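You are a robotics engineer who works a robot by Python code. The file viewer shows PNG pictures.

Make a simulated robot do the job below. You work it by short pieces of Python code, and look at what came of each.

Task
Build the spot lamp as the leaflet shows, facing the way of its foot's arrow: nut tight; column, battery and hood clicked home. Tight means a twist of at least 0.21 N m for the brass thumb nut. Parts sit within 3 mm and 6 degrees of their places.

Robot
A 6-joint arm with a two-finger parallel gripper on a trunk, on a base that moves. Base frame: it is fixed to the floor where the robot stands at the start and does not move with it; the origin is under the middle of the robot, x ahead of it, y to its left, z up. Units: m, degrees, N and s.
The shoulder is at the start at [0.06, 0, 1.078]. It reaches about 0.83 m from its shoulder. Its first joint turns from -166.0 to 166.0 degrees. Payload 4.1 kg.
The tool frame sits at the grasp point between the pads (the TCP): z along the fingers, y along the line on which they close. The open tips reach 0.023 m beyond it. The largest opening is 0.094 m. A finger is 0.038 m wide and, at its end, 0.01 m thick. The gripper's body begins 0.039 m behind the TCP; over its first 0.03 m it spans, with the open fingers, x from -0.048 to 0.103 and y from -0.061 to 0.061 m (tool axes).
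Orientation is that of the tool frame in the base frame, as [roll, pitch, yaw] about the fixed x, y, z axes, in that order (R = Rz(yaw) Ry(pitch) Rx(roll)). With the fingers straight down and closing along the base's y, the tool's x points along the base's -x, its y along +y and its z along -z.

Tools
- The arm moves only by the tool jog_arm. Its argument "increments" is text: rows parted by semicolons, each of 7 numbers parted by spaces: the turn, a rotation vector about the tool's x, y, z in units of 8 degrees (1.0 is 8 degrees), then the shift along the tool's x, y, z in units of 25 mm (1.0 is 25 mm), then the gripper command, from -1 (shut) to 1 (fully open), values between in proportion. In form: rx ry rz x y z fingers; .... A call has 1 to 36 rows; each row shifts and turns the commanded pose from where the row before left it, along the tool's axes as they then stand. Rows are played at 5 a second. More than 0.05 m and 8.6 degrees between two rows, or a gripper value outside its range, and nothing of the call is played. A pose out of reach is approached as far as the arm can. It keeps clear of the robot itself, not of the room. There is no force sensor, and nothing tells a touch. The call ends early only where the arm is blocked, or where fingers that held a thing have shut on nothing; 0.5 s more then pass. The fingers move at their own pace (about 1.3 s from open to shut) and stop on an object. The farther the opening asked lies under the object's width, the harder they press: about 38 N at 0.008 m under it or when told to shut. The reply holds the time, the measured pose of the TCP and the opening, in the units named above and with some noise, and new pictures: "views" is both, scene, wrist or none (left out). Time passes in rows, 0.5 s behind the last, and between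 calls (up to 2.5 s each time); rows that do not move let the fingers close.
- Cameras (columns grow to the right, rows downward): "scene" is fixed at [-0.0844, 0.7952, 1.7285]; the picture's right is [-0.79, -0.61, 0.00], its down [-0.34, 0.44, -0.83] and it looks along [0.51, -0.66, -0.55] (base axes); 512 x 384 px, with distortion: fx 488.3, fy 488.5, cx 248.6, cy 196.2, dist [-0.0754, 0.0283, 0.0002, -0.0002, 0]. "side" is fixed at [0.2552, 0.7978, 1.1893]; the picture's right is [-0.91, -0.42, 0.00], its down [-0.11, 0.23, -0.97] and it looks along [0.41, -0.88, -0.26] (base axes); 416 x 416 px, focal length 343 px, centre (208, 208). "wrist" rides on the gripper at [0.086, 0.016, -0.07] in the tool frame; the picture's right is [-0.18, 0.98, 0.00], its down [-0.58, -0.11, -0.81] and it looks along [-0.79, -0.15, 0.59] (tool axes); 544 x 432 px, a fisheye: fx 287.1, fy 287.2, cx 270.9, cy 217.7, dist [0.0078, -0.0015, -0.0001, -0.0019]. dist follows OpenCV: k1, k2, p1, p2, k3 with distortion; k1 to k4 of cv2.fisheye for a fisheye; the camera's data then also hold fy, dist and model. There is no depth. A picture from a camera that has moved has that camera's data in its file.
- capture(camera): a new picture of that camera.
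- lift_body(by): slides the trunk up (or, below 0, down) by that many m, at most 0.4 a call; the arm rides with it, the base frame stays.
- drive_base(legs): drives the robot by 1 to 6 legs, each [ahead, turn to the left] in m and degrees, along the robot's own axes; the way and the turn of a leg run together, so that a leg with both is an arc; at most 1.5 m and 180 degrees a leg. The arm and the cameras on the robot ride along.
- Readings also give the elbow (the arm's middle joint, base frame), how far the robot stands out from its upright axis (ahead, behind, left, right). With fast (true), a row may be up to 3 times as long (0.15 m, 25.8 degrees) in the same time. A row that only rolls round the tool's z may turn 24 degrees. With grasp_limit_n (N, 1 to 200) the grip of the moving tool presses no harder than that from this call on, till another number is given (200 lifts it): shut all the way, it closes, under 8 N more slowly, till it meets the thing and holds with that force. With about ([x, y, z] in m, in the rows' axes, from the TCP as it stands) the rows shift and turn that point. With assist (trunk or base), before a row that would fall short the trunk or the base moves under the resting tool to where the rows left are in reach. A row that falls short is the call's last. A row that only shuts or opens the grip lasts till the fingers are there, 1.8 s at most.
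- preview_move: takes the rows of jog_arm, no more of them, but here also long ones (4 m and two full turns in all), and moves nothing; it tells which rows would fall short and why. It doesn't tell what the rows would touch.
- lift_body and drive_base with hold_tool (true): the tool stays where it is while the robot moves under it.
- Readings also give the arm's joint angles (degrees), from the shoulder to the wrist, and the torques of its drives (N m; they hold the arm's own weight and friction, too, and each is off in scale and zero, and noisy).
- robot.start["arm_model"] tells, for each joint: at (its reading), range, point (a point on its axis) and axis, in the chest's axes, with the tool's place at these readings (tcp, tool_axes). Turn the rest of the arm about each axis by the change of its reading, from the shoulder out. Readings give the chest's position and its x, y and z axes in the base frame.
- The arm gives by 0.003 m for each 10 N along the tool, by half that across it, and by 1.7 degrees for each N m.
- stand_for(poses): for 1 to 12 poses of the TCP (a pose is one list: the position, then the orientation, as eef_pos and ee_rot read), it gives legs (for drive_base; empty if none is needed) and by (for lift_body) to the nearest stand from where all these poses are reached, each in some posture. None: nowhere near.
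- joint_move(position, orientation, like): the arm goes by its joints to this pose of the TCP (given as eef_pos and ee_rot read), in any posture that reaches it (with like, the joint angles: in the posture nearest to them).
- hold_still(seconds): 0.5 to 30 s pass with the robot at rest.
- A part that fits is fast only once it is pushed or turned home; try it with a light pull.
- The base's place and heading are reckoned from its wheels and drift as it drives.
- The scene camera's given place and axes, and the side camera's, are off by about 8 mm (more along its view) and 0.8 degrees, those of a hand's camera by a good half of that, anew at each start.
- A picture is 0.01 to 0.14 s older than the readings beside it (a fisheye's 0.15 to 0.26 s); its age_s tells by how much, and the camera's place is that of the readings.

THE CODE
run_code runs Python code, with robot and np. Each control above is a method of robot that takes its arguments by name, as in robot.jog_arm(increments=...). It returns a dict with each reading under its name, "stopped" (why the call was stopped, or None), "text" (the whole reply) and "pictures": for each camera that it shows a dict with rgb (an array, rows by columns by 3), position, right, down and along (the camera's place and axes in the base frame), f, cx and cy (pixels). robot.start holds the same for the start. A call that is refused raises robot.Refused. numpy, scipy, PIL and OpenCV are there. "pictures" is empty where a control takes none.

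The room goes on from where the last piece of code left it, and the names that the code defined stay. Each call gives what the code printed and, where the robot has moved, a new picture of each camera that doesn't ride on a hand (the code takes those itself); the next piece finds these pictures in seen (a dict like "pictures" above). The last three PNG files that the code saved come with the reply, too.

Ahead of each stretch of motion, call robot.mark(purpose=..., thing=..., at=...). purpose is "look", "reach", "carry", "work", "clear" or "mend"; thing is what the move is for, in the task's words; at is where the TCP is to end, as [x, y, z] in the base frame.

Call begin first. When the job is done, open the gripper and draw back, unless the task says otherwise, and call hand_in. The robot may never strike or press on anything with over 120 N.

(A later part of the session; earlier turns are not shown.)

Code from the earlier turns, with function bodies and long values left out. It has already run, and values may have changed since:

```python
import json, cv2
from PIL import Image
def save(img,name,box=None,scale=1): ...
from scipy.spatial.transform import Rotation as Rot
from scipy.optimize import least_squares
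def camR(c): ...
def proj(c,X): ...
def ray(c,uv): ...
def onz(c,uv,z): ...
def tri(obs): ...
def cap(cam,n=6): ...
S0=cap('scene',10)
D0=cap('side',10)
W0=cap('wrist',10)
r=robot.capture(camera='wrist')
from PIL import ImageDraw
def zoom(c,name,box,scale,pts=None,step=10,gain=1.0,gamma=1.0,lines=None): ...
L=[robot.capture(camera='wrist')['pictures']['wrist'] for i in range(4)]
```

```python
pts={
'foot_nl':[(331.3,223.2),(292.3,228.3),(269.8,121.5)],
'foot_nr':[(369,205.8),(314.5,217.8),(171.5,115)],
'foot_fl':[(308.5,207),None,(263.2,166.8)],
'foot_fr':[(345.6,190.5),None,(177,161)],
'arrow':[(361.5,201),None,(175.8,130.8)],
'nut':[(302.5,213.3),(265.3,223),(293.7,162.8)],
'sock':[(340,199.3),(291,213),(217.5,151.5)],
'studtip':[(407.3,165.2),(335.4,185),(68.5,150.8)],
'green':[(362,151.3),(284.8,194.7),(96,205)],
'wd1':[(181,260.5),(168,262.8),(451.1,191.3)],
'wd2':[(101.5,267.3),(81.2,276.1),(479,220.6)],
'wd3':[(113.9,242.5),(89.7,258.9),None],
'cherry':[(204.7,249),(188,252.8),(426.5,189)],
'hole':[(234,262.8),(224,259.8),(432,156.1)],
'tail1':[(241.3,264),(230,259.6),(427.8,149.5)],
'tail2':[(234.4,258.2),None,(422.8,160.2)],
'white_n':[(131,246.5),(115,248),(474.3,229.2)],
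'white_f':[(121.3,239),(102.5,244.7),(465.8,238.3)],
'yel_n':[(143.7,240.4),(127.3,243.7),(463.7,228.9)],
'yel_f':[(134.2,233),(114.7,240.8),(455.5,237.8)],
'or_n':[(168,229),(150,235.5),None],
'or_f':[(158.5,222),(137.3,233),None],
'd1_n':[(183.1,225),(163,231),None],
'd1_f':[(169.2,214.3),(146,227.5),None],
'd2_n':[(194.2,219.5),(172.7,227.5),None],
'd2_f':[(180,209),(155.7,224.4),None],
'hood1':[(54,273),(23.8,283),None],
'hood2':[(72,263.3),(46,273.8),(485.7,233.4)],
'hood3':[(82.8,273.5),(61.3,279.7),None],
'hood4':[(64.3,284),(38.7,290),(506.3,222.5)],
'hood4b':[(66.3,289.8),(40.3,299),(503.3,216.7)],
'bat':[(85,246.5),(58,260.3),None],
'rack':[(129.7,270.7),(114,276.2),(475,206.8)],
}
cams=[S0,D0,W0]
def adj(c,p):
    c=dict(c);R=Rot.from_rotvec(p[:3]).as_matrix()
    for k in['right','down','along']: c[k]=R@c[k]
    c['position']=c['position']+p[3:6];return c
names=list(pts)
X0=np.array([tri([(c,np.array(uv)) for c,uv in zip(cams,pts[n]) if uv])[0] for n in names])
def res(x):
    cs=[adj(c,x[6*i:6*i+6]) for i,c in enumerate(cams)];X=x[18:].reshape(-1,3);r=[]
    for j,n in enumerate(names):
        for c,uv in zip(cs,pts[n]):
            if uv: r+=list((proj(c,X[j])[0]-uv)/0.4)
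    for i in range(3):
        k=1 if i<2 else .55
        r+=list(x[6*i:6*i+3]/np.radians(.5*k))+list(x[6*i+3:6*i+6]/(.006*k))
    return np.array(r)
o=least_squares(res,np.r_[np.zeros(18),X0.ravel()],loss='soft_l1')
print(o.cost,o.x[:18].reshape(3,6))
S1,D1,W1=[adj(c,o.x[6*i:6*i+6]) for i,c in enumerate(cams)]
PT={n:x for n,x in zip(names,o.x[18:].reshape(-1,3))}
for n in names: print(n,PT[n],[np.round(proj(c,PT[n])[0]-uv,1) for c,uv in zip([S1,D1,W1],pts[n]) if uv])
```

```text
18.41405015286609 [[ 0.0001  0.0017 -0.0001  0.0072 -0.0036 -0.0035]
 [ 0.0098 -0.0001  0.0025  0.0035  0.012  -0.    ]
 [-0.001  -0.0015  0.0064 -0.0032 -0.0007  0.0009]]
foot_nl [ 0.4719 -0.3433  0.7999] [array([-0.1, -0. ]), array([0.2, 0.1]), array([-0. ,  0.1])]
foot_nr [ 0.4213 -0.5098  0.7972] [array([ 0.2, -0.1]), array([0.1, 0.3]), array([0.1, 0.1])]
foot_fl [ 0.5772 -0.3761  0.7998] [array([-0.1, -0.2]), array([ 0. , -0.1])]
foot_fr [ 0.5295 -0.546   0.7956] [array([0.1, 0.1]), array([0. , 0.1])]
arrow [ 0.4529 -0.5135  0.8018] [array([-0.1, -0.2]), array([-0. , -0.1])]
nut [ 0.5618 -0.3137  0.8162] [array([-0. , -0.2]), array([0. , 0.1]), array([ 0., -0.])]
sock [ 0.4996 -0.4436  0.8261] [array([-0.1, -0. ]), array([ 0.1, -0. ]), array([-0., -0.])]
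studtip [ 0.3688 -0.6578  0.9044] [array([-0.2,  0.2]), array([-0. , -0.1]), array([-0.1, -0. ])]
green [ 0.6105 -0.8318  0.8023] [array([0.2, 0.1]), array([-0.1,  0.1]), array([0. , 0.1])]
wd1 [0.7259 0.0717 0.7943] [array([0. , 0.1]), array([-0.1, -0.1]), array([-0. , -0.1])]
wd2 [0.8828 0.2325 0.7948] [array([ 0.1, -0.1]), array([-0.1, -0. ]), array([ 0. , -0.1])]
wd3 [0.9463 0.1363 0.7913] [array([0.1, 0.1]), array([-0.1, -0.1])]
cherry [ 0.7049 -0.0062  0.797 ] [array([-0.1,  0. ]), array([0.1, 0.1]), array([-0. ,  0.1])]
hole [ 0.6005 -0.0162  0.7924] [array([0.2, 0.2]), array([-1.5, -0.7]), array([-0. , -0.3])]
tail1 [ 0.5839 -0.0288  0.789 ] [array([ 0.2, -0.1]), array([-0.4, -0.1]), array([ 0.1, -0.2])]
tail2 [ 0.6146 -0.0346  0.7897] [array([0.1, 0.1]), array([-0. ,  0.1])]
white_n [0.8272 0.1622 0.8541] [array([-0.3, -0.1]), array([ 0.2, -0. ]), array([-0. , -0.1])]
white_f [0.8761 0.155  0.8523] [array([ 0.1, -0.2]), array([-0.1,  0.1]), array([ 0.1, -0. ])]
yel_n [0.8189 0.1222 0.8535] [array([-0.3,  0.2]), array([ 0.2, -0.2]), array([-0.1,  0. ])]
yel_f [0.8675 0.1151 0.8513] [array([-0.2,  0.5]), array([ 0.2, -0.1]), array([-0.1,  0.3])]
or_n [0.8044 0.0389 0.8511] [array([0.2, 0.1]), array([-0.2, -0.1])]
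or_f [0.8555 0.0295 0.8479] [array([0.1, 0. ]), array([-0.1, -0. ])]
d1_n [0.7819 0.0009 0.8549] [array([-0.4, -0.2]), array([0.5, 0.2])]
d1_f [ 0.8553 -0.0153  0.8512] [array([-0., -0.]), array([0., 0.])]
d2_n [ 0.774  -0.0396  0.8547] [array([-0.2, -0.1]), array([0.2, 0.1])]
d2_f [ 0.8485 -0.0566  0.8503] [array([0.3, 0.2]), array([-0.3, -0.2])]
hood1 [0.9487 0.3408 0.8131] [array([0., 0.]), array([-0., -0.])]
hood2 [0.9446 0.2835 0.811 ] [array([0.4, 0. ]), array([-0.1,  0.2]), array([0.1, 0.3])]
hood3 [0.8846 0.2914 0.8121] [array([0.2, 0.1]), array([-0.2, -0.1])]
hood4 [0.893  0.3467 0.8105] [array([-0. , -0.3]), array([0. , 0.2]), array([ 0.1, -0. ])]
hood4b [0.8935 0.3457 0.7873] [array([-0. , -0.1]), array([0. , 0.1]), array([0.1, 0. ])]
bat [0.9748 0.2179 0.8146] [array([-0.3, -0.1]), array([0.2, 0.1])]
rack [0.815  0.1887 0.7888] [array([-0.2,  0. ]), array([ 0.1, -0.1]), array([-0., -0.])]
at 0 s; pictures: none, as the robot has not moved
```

```python
def ortho(c,z,xr,yr,res,name=None,grid=0.1,gamma=1.0,gain=1.0,pts=None,lines=None):
    # up = +x, left = +y
    xs=np.arange(xr[1],xr[0],-res);ys=np.arange(yr[1],yr[0],-res)
    Y,X=np.meshgrid(ys,xs);uv=proj(c,np.stack([X.ravel(),Y.ravel(),np.full(X.size,z)],1)).astype(np.float32)
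    img=cv2.remap(c['rgb'],uv[:,0].reshape(X.shape),uv[:,1].reshape(X.shape),cv2.INTER_CUBIC)
    img=np.clip(255*(np.clip(img/255.*gain,0,1))**gamma,0,255).astype(np.uint8)
    im=Image.fromarray(img);d=ImageDraw.Draw(im)
    T=lambda x,y:((yr[1]-y)/res,(xr[1]-x)/res)
    gx=np.arange(np.ceil(xr[0]/grid),xr[1]/grid)*grid;gy=np.arange(np.ceil(yr[0]/grid),yr[1]/grid)*grid
    for x in gx:
        d.text((2,T(x,0)[1]-5),'%.3f'%x,fill=(255,255,0))
        for y in gy:
            u,v=T(x,y);d.ellipse([u-1,v-1,u+1,v+1],fill=(255,255,0))
    for y in gy: d.text((T(0,y)[0]-12,2),'%.3f'%y,fill=(255,255,0))
    if pts is not None:
        for p in pts:
            x,y=T(p[0],p[1]);d.line([(x-5,y),(x+5,y)],fill=(255,0,255));d.line([(x,y-5),(x,y+5)],fill=(255,0,255))
    if lines is not None:
        for L in lines: d.line([T(p[0],p[1]) for p in L],fill=(255,0,255))
    if name: im.save(name)
    return im
ortho(S1,0.787,(0.0,1.15),(-1.2,0.6),0.0012,'a.png')
for uv in [(118,386),(33,268),(373,117),(440,172)]: print(onz(S1,uv,0.787))
for uv in [(137,377),(0,289),(366,195)]: print(onz(D1,uv,0.787))
for n,a,b in [('TL',(193.2,138.5),(164.5,156)),('TR',(293.6,102.5),(234.5,147)),('BL',(227,233.5),(203.5,243.5)),('BR',(320,184.5),(264.5,213))]:
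    print(n,tri([(S1,np.array(a)),(D1,np.array(b))]))
print('rod',tri([(S1,np.array((262.7,210))),(D1,np.array((241.7,207.5)))]))
save(S0['rgb'],'b.png',None,2.5);save(D0['rgb'],'c.png',None,2.5)
```

```text
[0.5485 0.4538 0.787 ]
[1.0443 0.3538 0.787 ]
[ 0.7348 -1.1931  0.787 ]
[ 0.3132 -0.8961  0.787 ]
[0.553  0.4486 0.787 ]
[1.0214 0.3527 0.787 ]
[ 0.2489 -1.0577  0.787 ]
TL (array([ 0.8611, -0.1462,  1.0554]), [array([-0.1, -0.1]), array([0.1, 0.1])])
TR (array([ 0.7796, -0.5717,  1.0507]), [array([0.2, 0.1]), array([-0.1, -0.1])])
BL (array([ 0.7066, -0.1116,  0.7887]), [array([0.2, 0.1]), array([-0.2, -0.1])])
BR (array([ 0.6286, -0.5397,  0.7852]), [array([0.1, 0.1]), array([-0.1, -0.1])])
rod (array([ 0.5895, -0.1359,  0.9152]), [array([0.3, 0.2]), array([-0.3, -0.2])])
at 0 s; pictures: a.png, b.png, c.png
```

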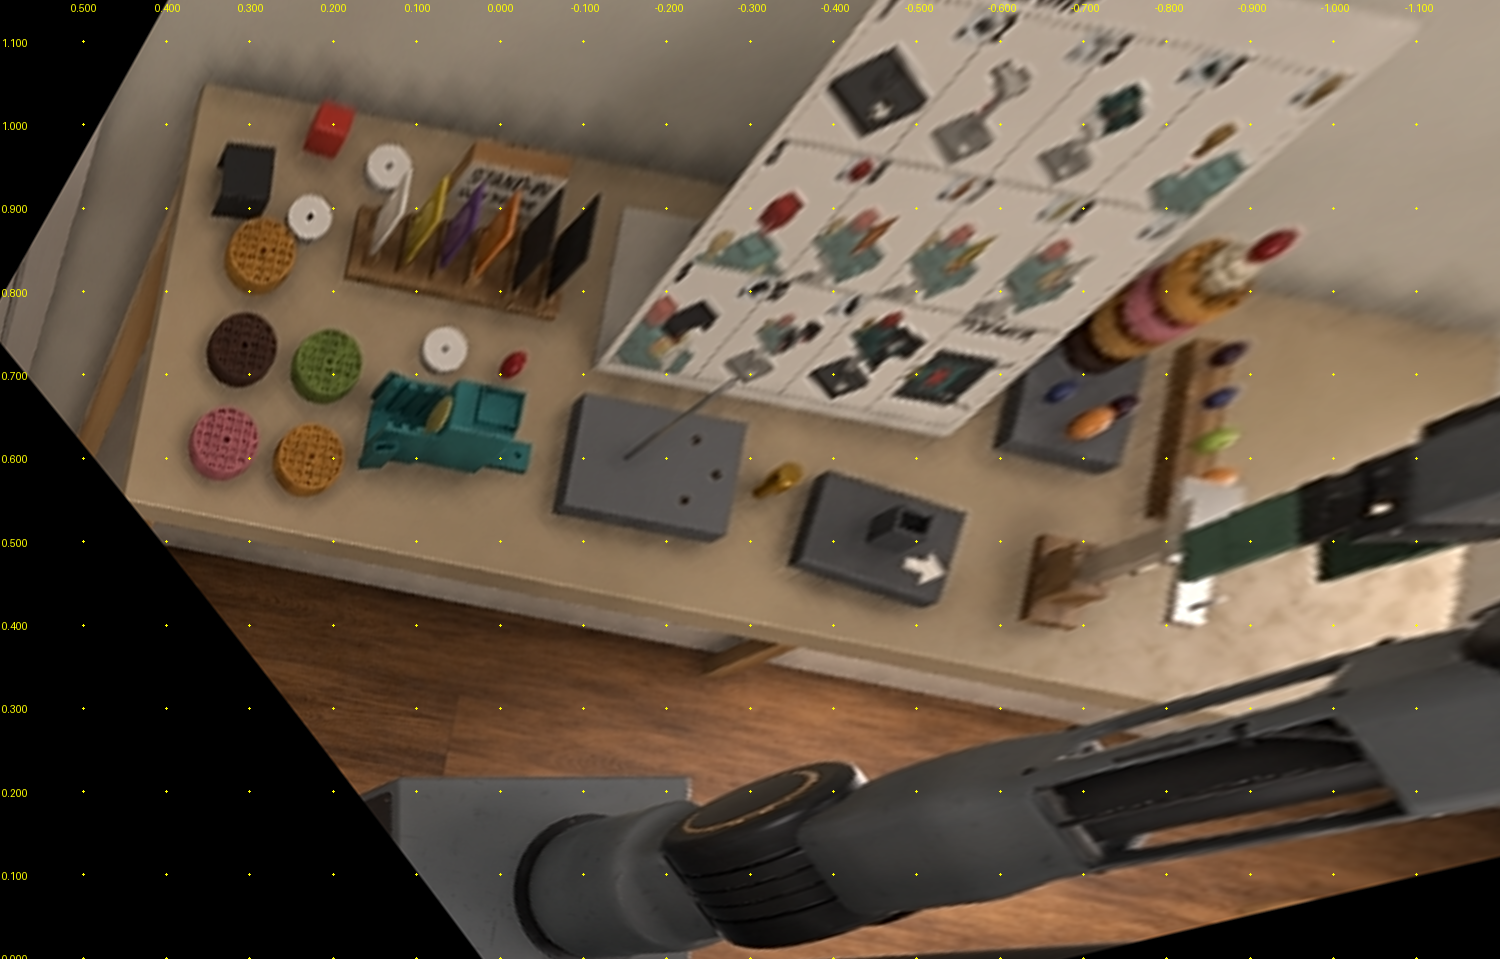

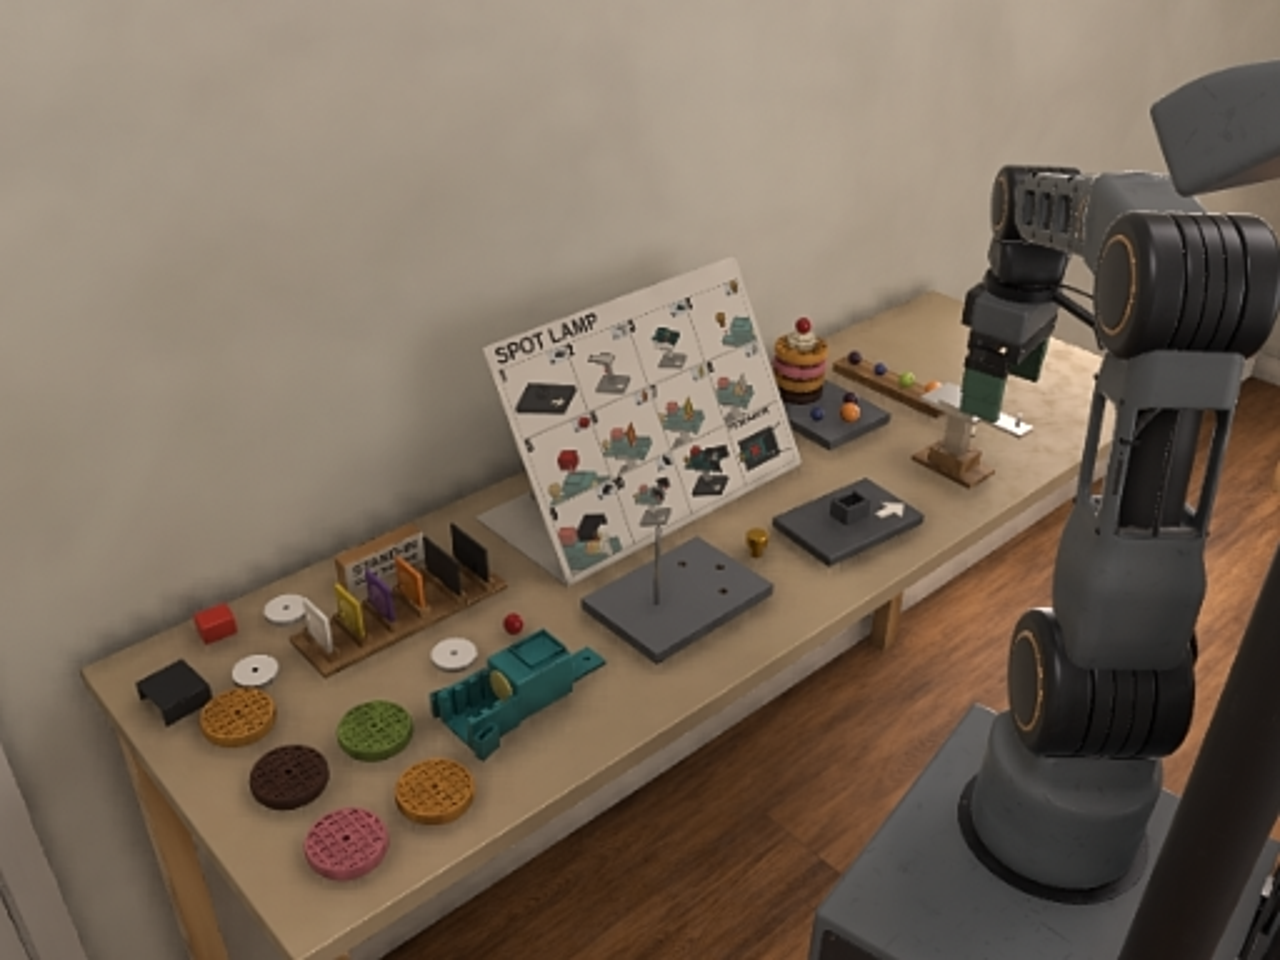

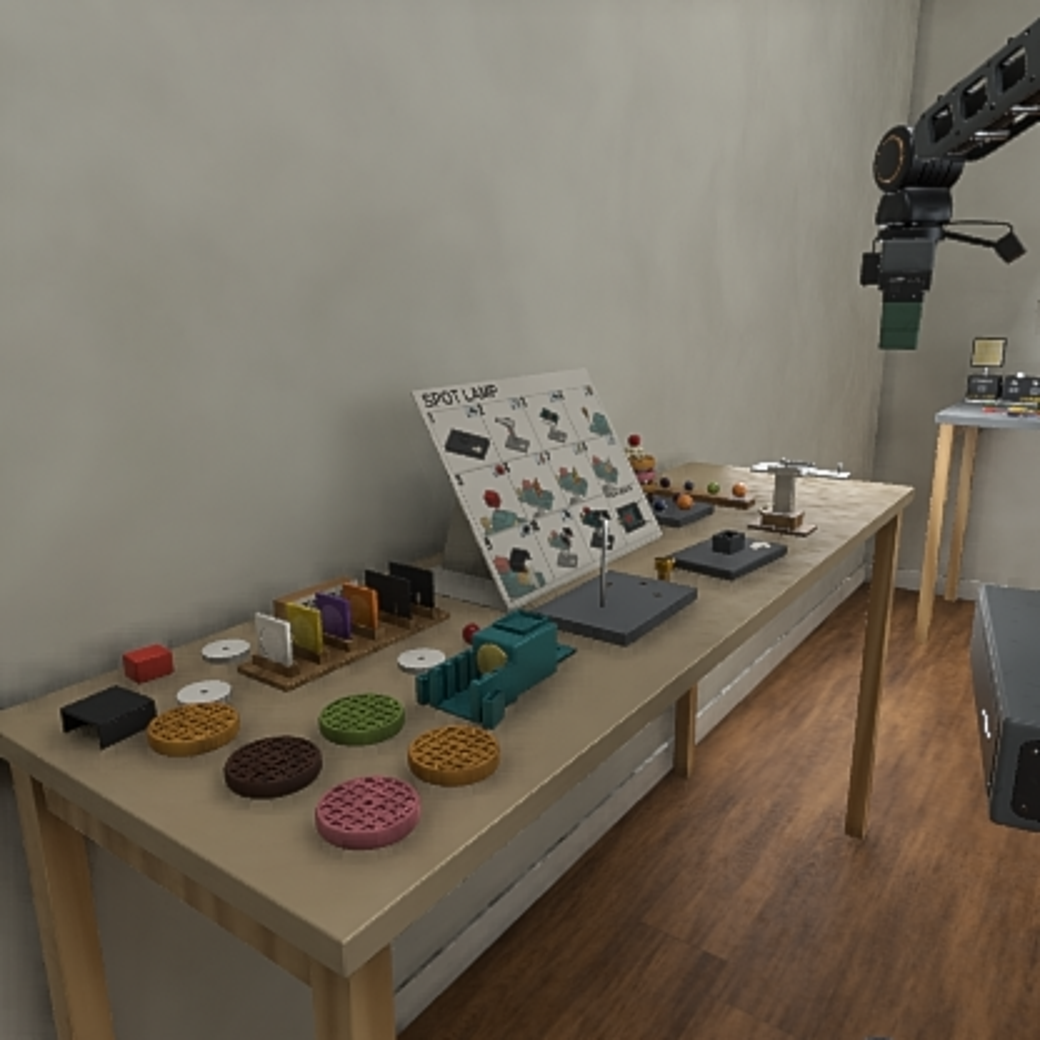

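```python
def q(poses):
    try:
        r=robot.stand_for(poses=poses);print(r['text'])
    except Exception as e: print('ERR',e)
col=[0.455,-0.665,0.89,180,0,170];sock=[0.4996,-0.4436,0.93,180,0,73.5];head=[0.615,0.05,0.83,180,0,-100]
bat=[0.975,0.218,0.815,180,0,180];hood=[0.918,0.315,0.815,180,0,-95];white=[0.852,0.158,0.86,180,0,170]
door=[0.51,-0.55,0.96,180,0,85]
for n,p in [('col',[col]),('bat',[bat]),('hood',[hood]),('col sock head',[col,sock,head]),('+white',[col,sock,head,white,door]),('bat sock',[bat,sock]),('hood door',[hood,door]),('all',[bat,hood,door,sock])]:
    print('==',n);q(p)
zoom(S0,'a.png',(310,250,512,384),7,gamma=0.7)
zoom(D0,'b.png',(330,0,416,345),4,gamma=0.7)
```

```text
== col
legs: [[0.0, -56.3], [0.2704, 0.0], [0.0, 56.3]]
by: 0.0
== bat
legs: [[0.0, 9.5], [0.4562, 0.0], [0.0, -9.5]]
by: -0.2
== hood
legs: [[0.0, 9.5], [0.4562, 0.0], [0.0, -9.5]]
by: -0.2
== col sock head
legs: [[0.0, -56.3], [0.2704, 0.0], [0.0, 56.3]]
by: 0.0
== +white
legs: [[0.0, -26.6], [0.5031, 0.0], [0.0, 26.6]]
by: -0.2
== bat sock
legs: [[0.45, 0.0]]
by: -0.2
== hood door
legs: [[0.0, -9.5], [0.4562, 0.0], [0.0, 9.5]]
by: -0.2
== all
legs: [[0.45, 0.0]]
by: -0.2
at 0 s; pictures: scene, side, a.png, b.png
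```

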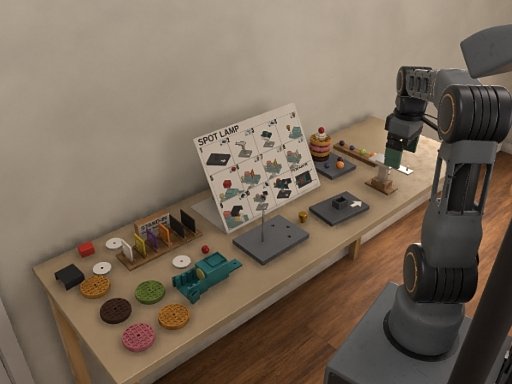

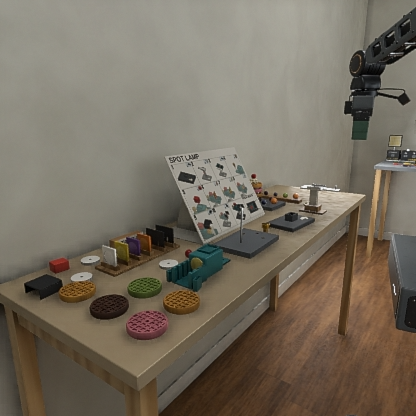

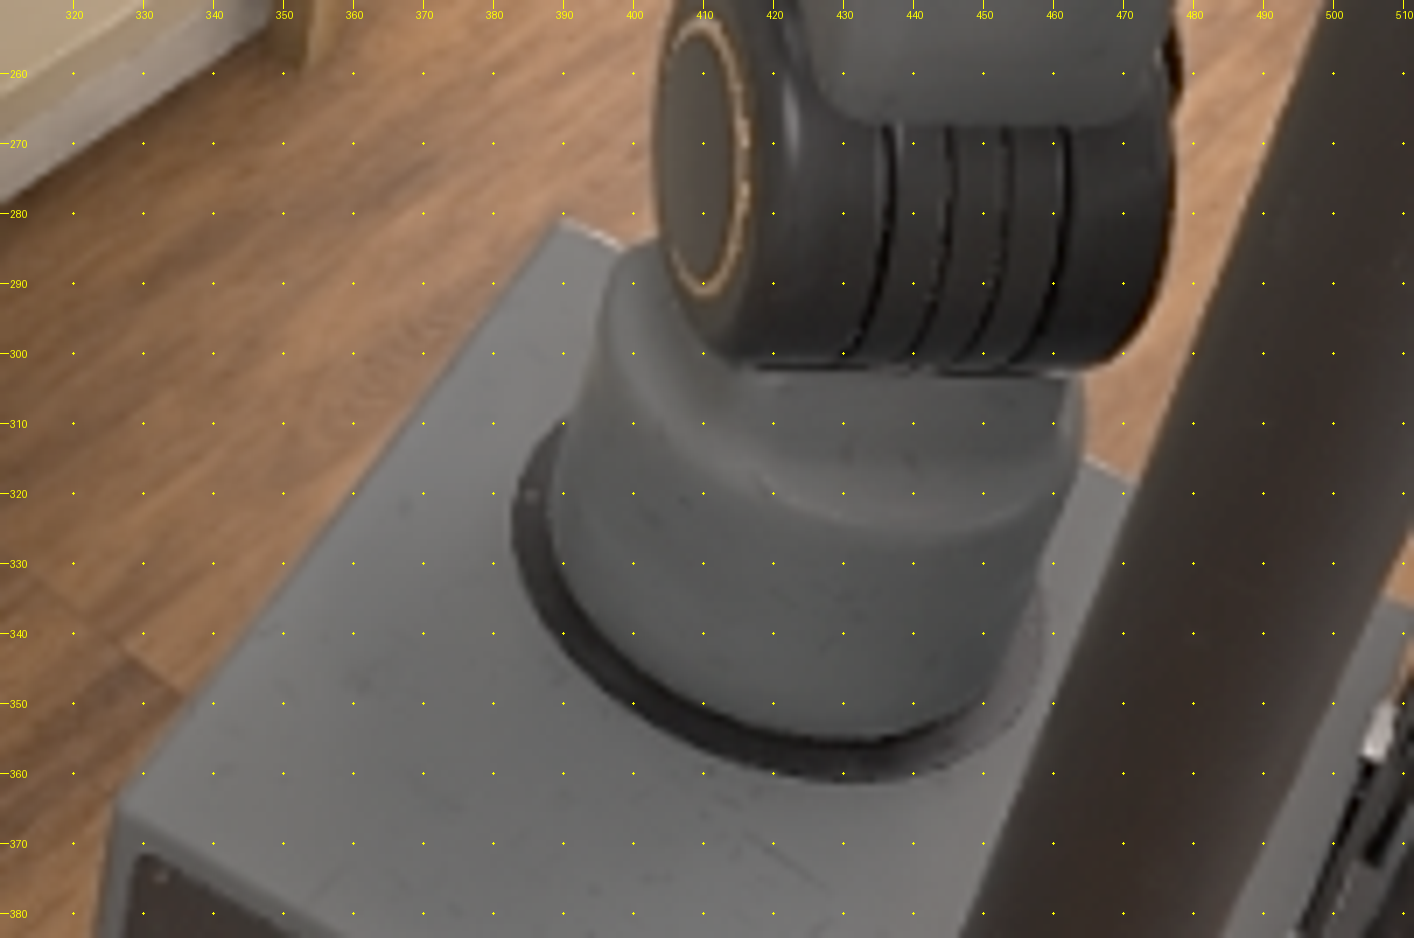

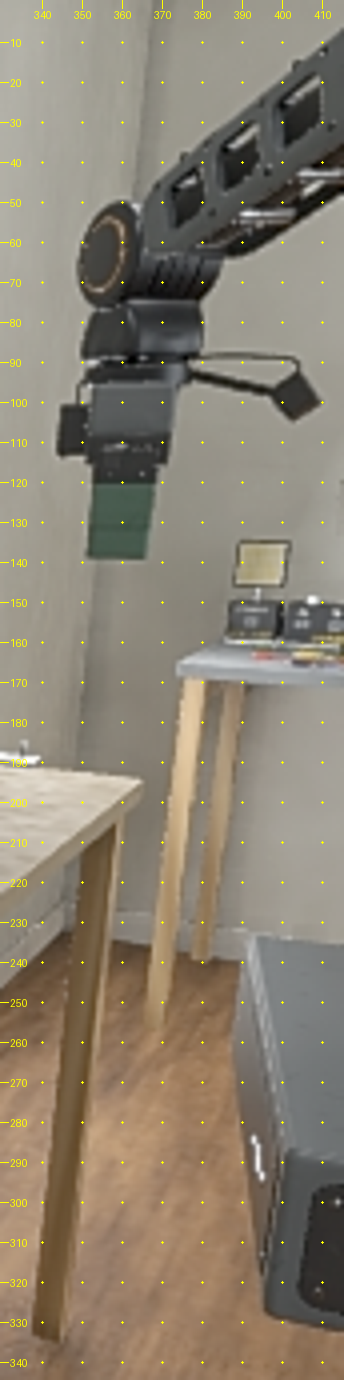

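```python
A=np.array
a=tri([(S1,A((390,280.5))),(D1,A((392,233.5)))]);b=tri([(S1,A((326.5,365))),(D1,A((400.5,287)))]);print(a,b)
d=ray(D1,(395.5,327));t=(b[0][1]-D1['position'][1])/d[1];print(D1['position']+t*d)
# table edge in wrist picture
for uv in [(20,113),(100,93),(200,82),(272,81),(400,90),(500,113)]: print(uv,onz(W1,uv,0.787))
# gripper check
print(proj(D1,[[0.2768+.019,-0.3026+.052,1.1453-.023],[0.2768-.019,-0.3026+.052,1.1453-.023]]),proj(S1,[[0.2768+.019,-0.3026+.055,1.1453-.023],[0.2768-.019,-0.3026+.055,1.1453-.023]]))
ortho(W1,0.787,(0.2,0.8),(-1.0,0.4),0.001,'a.png',grid=0.05)
ortho(W1,0.887,(0.33,0.56),(-0.78,-0.58),0.00025,'b.png',grid=0.02)
ortho(S1,0.845,(0.55,0.72),(-0.05,0.2),0.00025,'c.png',grid=0.02)
```

```text
(array([ 0.1837, -0.1075,  0.8994]), [array([-0.4, -0.7]), array([0.6, 0.5])]) (array([0.1824, 0.2022, 0.9035]), [array([-1. , -1.9]), array([2.2, 1.8])])
[0.1838 0.2022 0.8296]
(20, 113) [ 0.2984 -0.8558  0.787 ]
(100, 93) [ 0.3385 -0.6296  0.787 ]
(200, 82) [ 0.3768 -0.4418  0.787 ]
(272, 81) [ 0.4007 -0.3266  0.787 ]
(400, 90) [ 0.4403 -0.1103  0.787 ]
(500, 113) [0.4917 0.1324 0.787 ]
[[356.1492 137.4007]
 [371.0932 137.743 ]] [[385.9392 163.6919]
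 [400.2501 168.494 ]]
at 0 s; pictures: a.png, b.png, c.png
```

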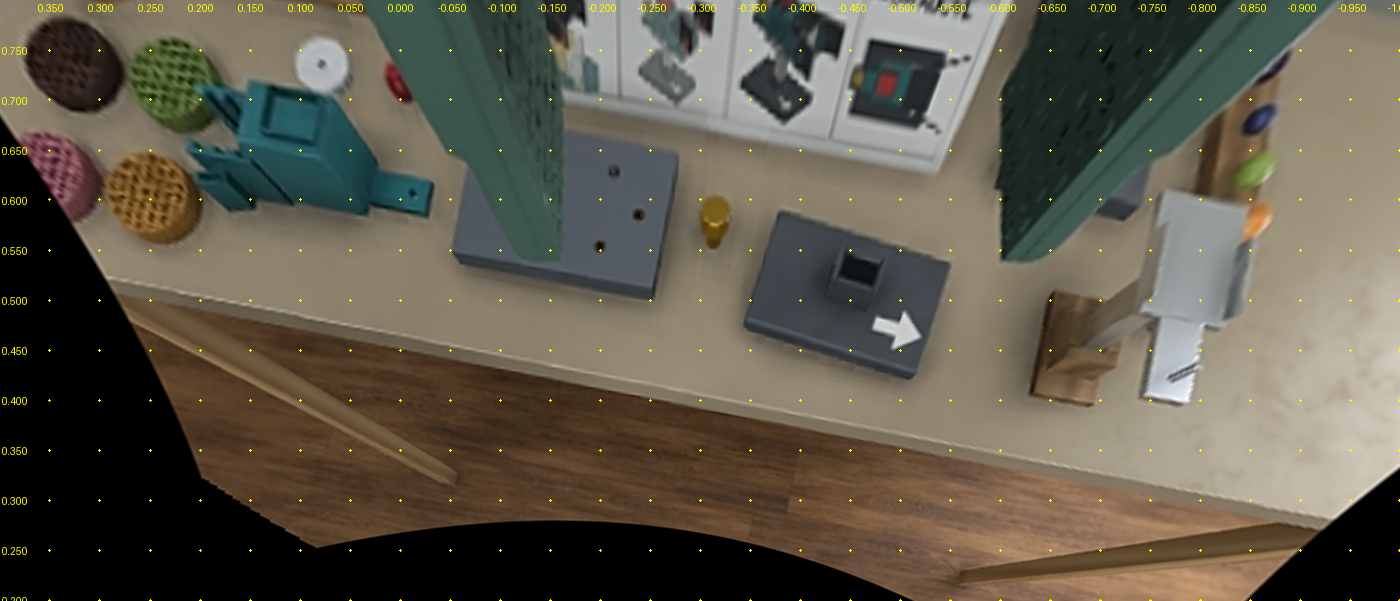

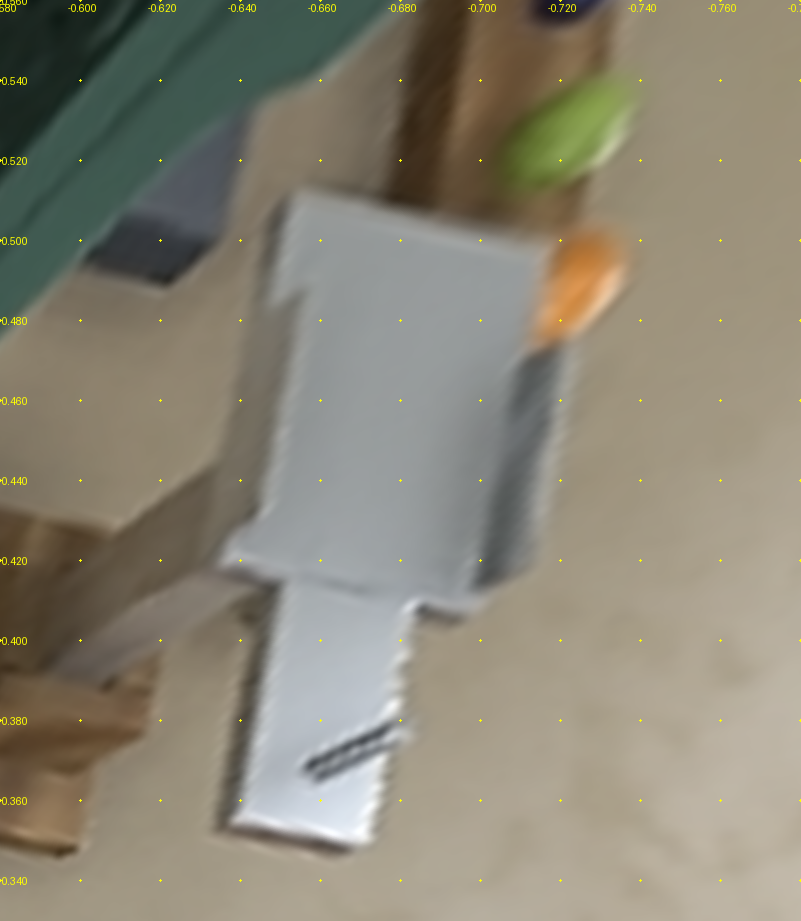

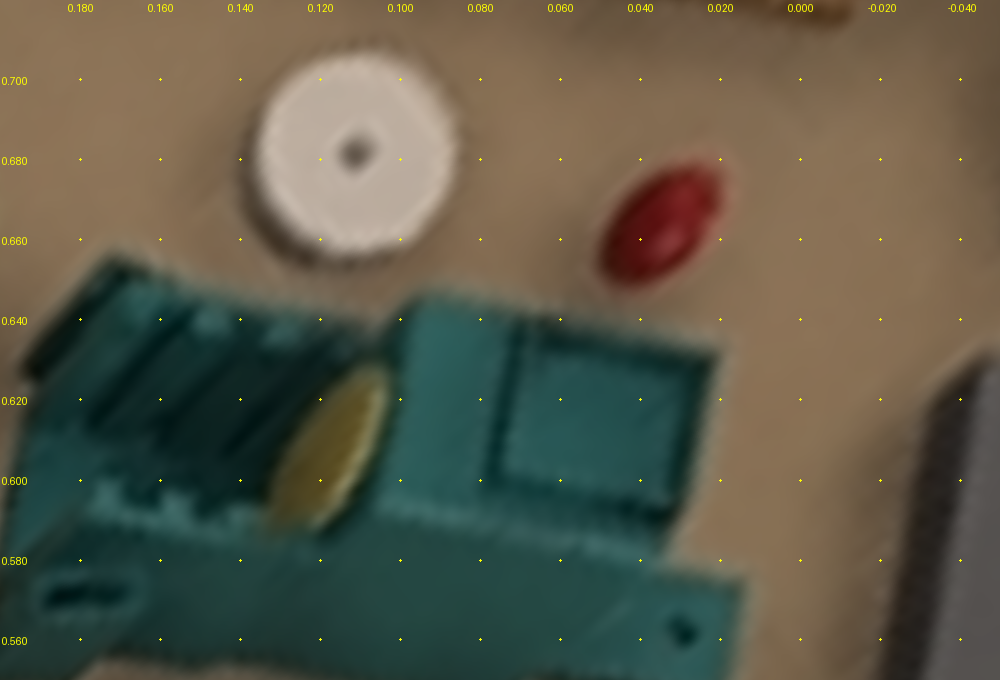

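```python
T0=A([0.2768,-0.3026,1.1453])
tips=[T0+A([sx*.019,sy*w,-.023]) for sx in(1,-1) for sy in(1,-1) for w in(.047,.057)]
zoom(S0,'a.png',(370,60,450,180),9,gamma=0.6,pts=proj(S1,tips+[[0.2769,-0.3023,1.322]]))
zoom(D0,'b.png',(335,40,416,150),10,gamma=0.6,pts=proj(D1,tips+[[0.2769,-0.3023,1.322]]))
zoom(W0,'c.png',(80,120,470,300),4,gamma=0.6,pts=proj(W0,tips))
```

```text
at 0 s; pictures: a.png, b.png, c.png
```

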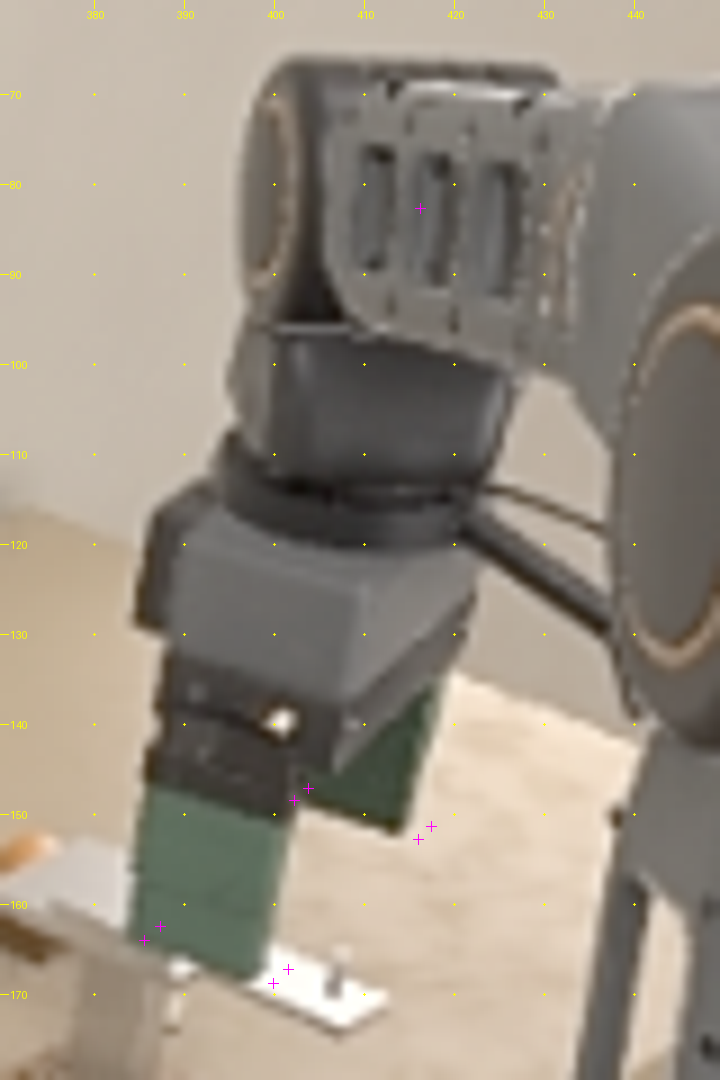

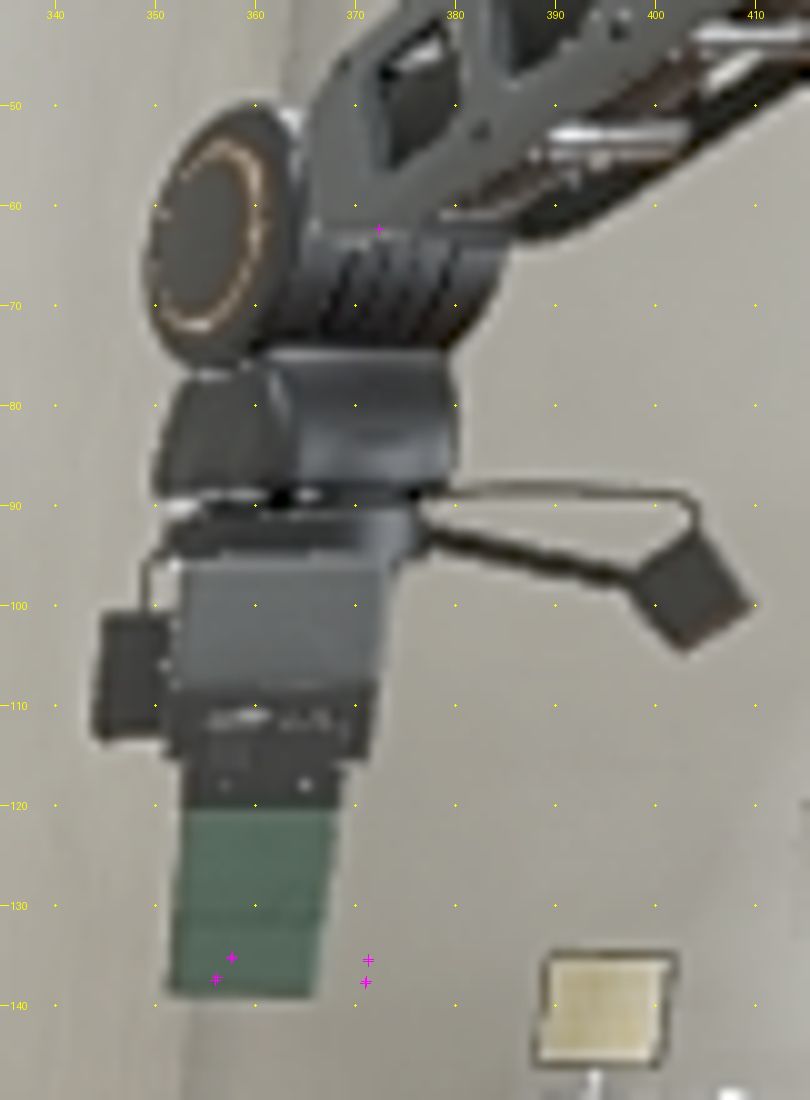

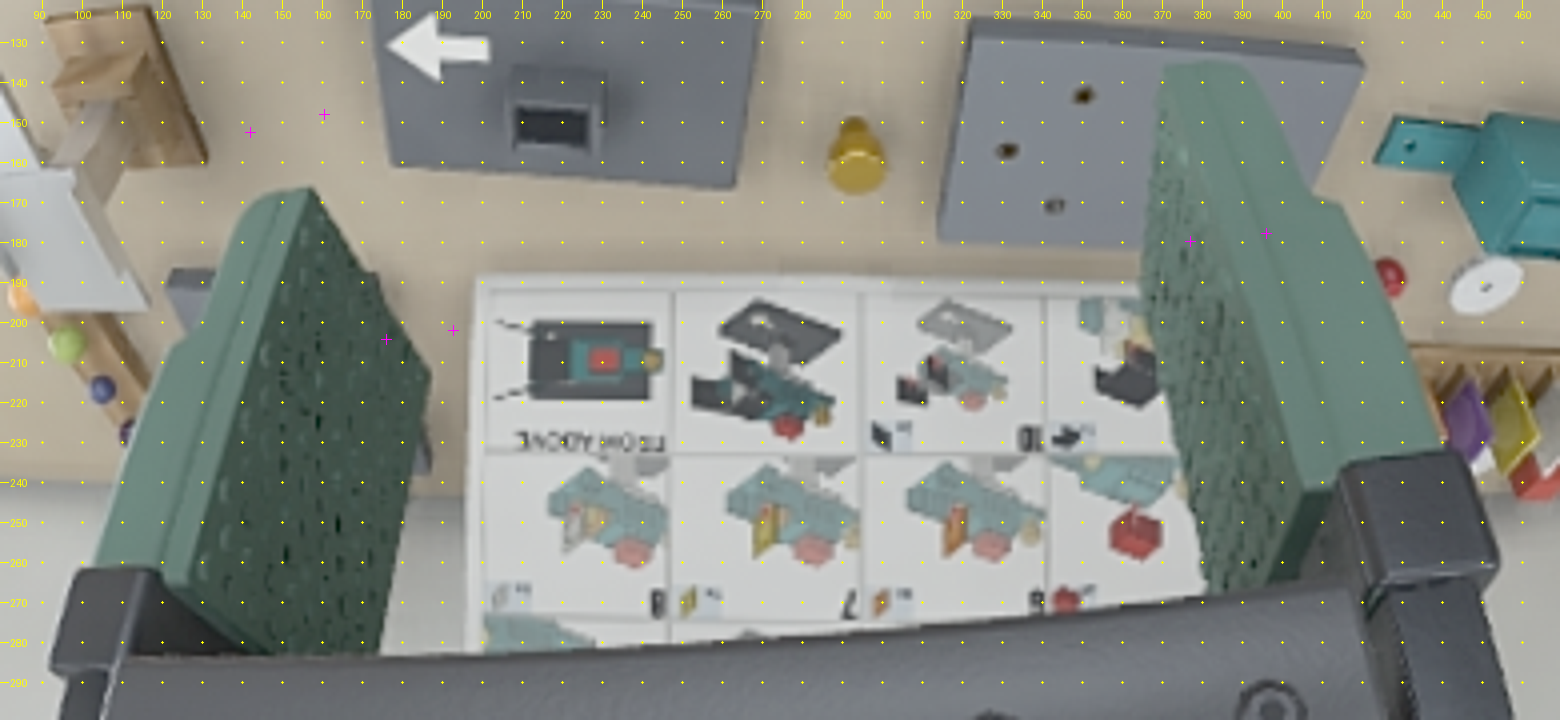

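```python
def tipobs(L,w):
    f=lambda sx,y:T0+A([sx*w,y,-L])
    return [(2,f(-1,-.047),(157,166.3)),(2,f(1,-.047),(187,212.5)),(2,f(-1,.047),(369,136)),(2,f(1,.047),(364.5,187)),
            (1,f(1,.053),(351.2,139.2)),(1,f(-1,.053),(365.6,139.5)),(0,f(1,.055),(383.7,163.6)),(0,f(-1,.055),(398.3,168.6)),(0,f(-1,-.047),(414,152.3))]
def res2(x):
    r=list(res(x[:-2]));cs=[adj(c,x[6*i:6*i+6]) for i,c in enumerate(cams)]
    for i,X,uv in tipobs(x[-2],x[-1]): r+=list((proj(cs[i],X)[0]-uv)/(0.6 if i<2 else 1))
    r+=[(x[-2]-.023)/.002,(x[-1]-.019)/.0005]
    return A(r)
o2=least_squares(res2,np.r_[o.x,.023,.019],loss='soft_l1',x_scale=0.01)
print(o2.cost,o2.x[:18].reshape(3,6),o2.x[-2:],o2.fun[-20:])
S1,D1,W1=[adj(c,o2.x[6*i:6*i+6]) for i,c in enumerate(cams)]
PT={n:x for n,x in zip(names,o2.x[18:-2].reshape(-1,3))}
for n in names: print(n,PT[n])
a=tri([(S1,A((390,280.5))),(D1,A((392,233.5)))]);b=tri([(S1,A((326.5,365))),(D1,A((400.5,287)))]);print(a,b)
d=ray(D1,(395.5,327));t=(b[0][1]-D1['position'][1])/d[1];print(D1['position']+t*d)
for y in (0.2,0,-0.2):
    d=ray(D1,(415.5,380));t=(y-D1['position'][1])/d[1];print('edge',D1['position']+t*d)
```

```text
32.186858897276615 [[ 0.0021  0.0061 -0.0027  0.0104 -0.0138 -0.0033]
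 [ 0.0054 -0.0011 -0.0025 -0.0017  0.0063 -0.    ]
 [ 0.0009 -0.0038  0.0052 -0.0087  0.0056 -0.0004]] [0.0225 0.0181] [ 0.3672 -0.4035  0.3711  0.0321 -0.0985 -0.6475 -0.5768  5.2096  1.5932
 -0.3077  1.2813 -0.2499  0.4794  0.1765 -0.9784 -0.4032 -0.679   0.3205
 -0.2523 -1.7303]
foot_nl [ 0.459  -0.3349  0.8109]
foot_nr [ 0.408  -0.4952  0.8105]
foot_fl [ 0.5626 -0.3672  0.8098]
foot_fr [ 0.5139 -0.5312  0.8077]
arrow [ 0.4391 -0.4991  0.8145]
nut [ 0.5473 -0.3064  0.8262]
sock [ 0.485  -0.432   0.8374]
studtip [ 0.3545 -0.6329  0.9182]
green [ 0.5891 -0.804   0.8176]
wd1 [0.7116 0.0714 0.803 ]
wd2 [0.8667 0.2297 0.8033]
wd3 [0.9271 0.136  0.8012]
cherry [ 0.6904 -0.0053  0.8058]
hole [ 0.588  -0.0151  0.801 ]
tail1 [ 0.5715 -0.0275  0.7979]
tail2 [ 0.6018 -0.0331  0.7984]
white_n [0.8118 0.1604 0.8616]
white_f [0.8598 0.1533 0.86  ]
yel_n [0.8034 0.121  0.8611]
yel_f [0.8512 0.114  0.8592]
or_n [0.7879 0.04   0.8598]
or_f [0.8377 0.0311 0.8571]
d1_n [0.7654 0.0029 0.8639]
d1_f [ 0.8369 -0.0125  0.8607]
d2_n [ 0.7572 -0.0366  0.8639]
d2_f [ 0.8297 -0.0528  0.8601]
hood1 [0.9326 0.3359 0.8206]
hood2 [0.9277 0.2799 0.8192]
hood3 [0.8694 0.2873 0.8197]
hood4 [0.8774 0.3423 0.8184]
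hood4b [0.8778 0.3413 0.7957]
bat [0.9562 0.2158 0.8235]
rack [0.7998 0.1866 0.7973]
(array([ 0.1762, -0.1041,  0.9073]), [array([-0.1, -0.2]), array([0.1, 0.1])]) (array([0.1764, 0.1997, 0.9091]), [array([-0.6, -1.2]), array([1.3, 1.1])])
[0.1765 0.1997 0.8348]
edge [0.1339 0.2    0.741 ]
edge [0.0943 0.     0.5926]
edge [ 0.0548 -0.2     0.4442]
at 0 s; pictures: none, as the robot has not moved
```

```python
LOG=[];V={}
def Rof(e): return Rot.from_euler('xyz',e,degrees=True).as_matrix()
def note(r,show=True):
    global last
    last=r;LOG.append({k:v for k,v in r.items() if k!='pictures'})
    if show: print('t',r['t'],'pos',r['eef_pos'],'rot',r['ee_rot'],'gap',r['finger_gap'],'stop',r['stopped'],'\n  q',r['joint angles'],'tau',r['joint torques'],'chest',r['chest position'])
    return r
def wpic(name,n=5):
    c=cap('wrist',n);c['tcp']=A(last['eef_pos']);c['R']=Rof(last['ee_rot']);c['gap']=last['finger_gap'];c['q']=last['joint angles'];c['chest']=last['chest position']
    if 'CMD' in globals(): c['cmd']=(CMD[0].copy(),CMD[1].copy())
    V[name]=c;return c
last=robot.start;wpic('w0')
robot.mark(purpose='reach',thing='column',at=[0.447,-0.652,0.895])
note(robot.lift_body(by=0.04));wpic('w1')
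r=note(robot.drive_base(legs=[[0.285,-11]]));print(r['text'])
c=wpic('w2',10)
save(c['rgb'][::-1,::-1],'a.png',None,2.5)
```

```text
t 1.1 pos [0.276, -0.3016, 1.1845] rot [180.0, -0.1, 180.0] gap 0.0941 stop None 
  q [54.4, 0.7, 0.0, 107.0, 0.0, 72.3, -54.4] tau [0.28, -14.96, -0.6, -7.15, -0.07, -0.02, 0.03] chest [-0.0002, 0.0006, 1.1168]
t 2.9 pos [0.4882, -0.3784, 1.1837] rot [179.9, -0.1, 168.3] gap 0.0941 stop None 
  q [54.4, 0.7, 0.0, 106.9, 0.0, 72.4, -54.4] tau [0.47, -14.84, -0.64, -6.88, -0.17, -0.07, 0.05] chest [0.2785, -0.027, 1.1166]
t: 2.9
eef_pos: [0.4882, -0.3784, 1.1837]
ee_rot: [179.9, -0.1, 168.3]
finger_gap: 0.0941
joint angles: [54.4, 0.7, 0.0, 106.9, 0.0, 72.4, -54.4]
joint torques: [0.47, -14.84, -0.64, -6.88, -0.17, -0.07, 0.05]
elbow: [0.3512, -0.0762, 1.427]
trunk travel left (down, up): [-0.548, 0.042]
robot x, y, heading: [0.2724, -0.0259, -11.8]
stands out: [0.331, 0.255, 0.268, 0.363]
chest position: [0.2785, -0.027, 1.1166]
chest axes: [[0.9793, -0.2024, -0.0014], [0.2024, 0.9793, -0.0001], [0.0014, -0.0002, 1.0]]
at 3 s; pictures: scene, side, a.png
```

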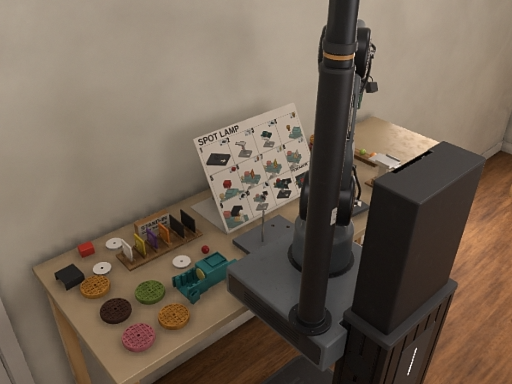

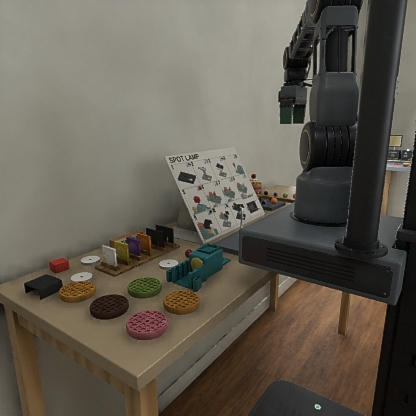

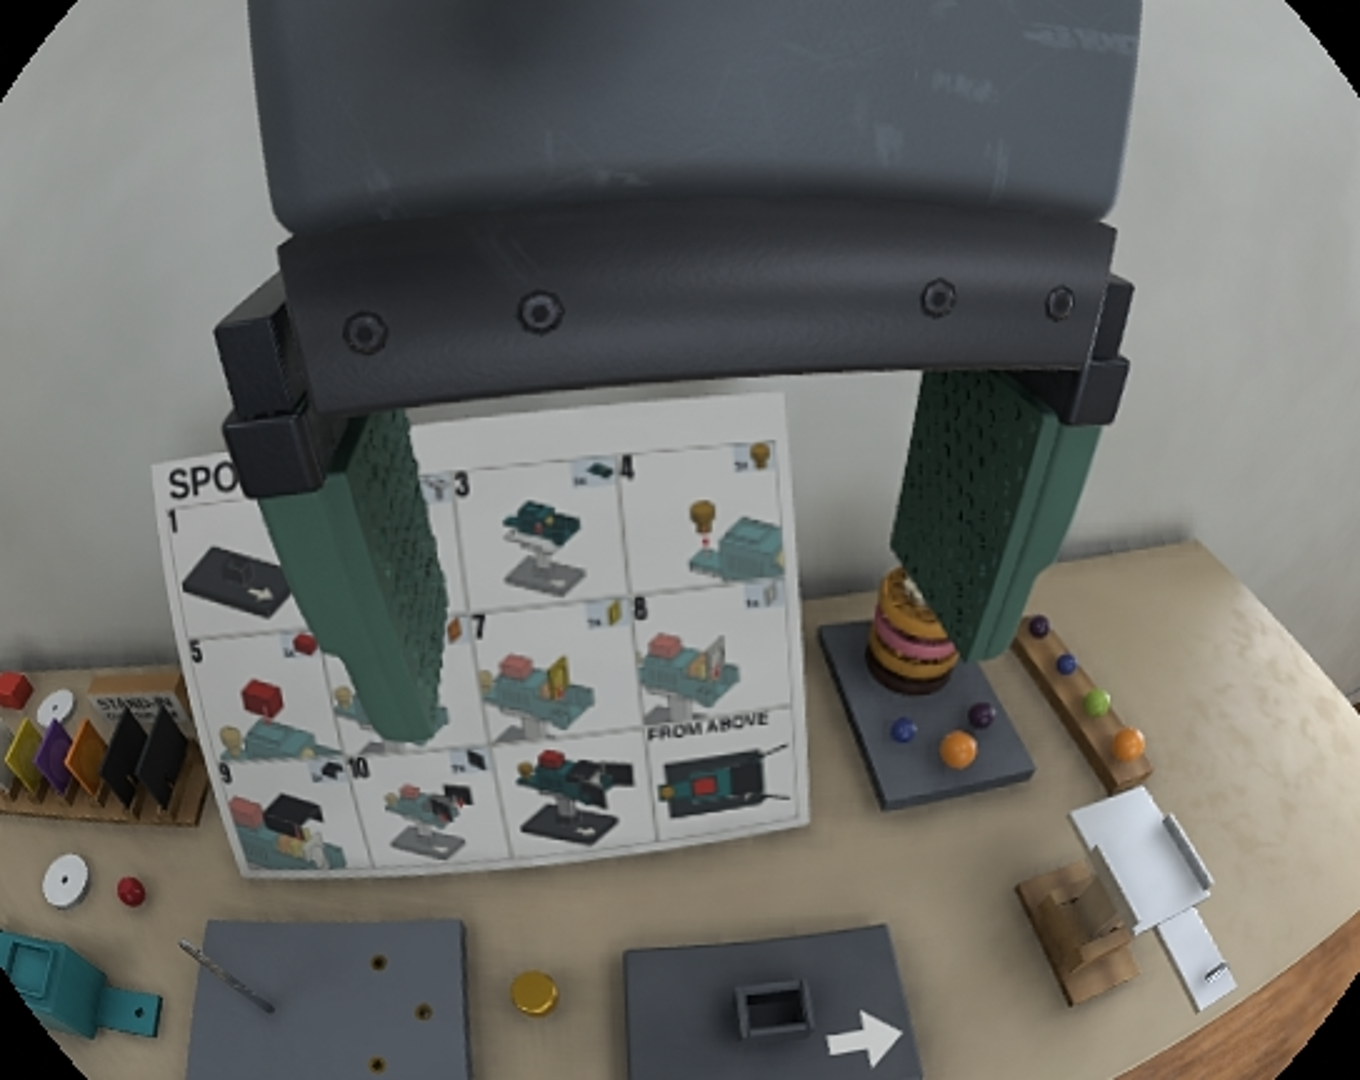

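```python
c=V['w2']
save(c['rgb'][::-1,::-1],'a.png',(20,150,330,360),5)
zoom(c,'b.png',(40,0,310,190),5.5)
zoom(c,'c.png',(310,0,544,190),6)
print(c['position'],c['tcp']+c['R']@A([0.086,0.016,-0.07]))
for k in V: print(V[k]['R'].T@(V[k]['position']-V[k]['tcp']),'\n',V[k]['R'].T@camR(V[k]))
```

```text
[ 0.4076 -0.3477  1.2543] [ 0.4073 -0.3454  1.2539]
[ 0.0848  0.0142 -0.07  ] 
 [[-0.1851 -0.5799 -0.7933]
 [ 0.9827 -0.1085 -0.1499]
 [ 0.0008 -0.8074  0.59  ]]
[ 0.0858  0.0147 -0.0701] 
 [[-0.1843 -0.5808 -0.7929]
 [ 0.9829 -0.1099 -0.148 ]
 [-0.0011 -0.8065  0.5911]]
[ 0.0853  0.0138 -0.0704] 
 [[-0.1829 -0.5827 -0.7918]
 [ 0.9831 -0.1069 -0.1485]
 [ 0.0019 -0.8056  0.5925]]
at 3 s; pictures: a.png, b.png, c.png
```

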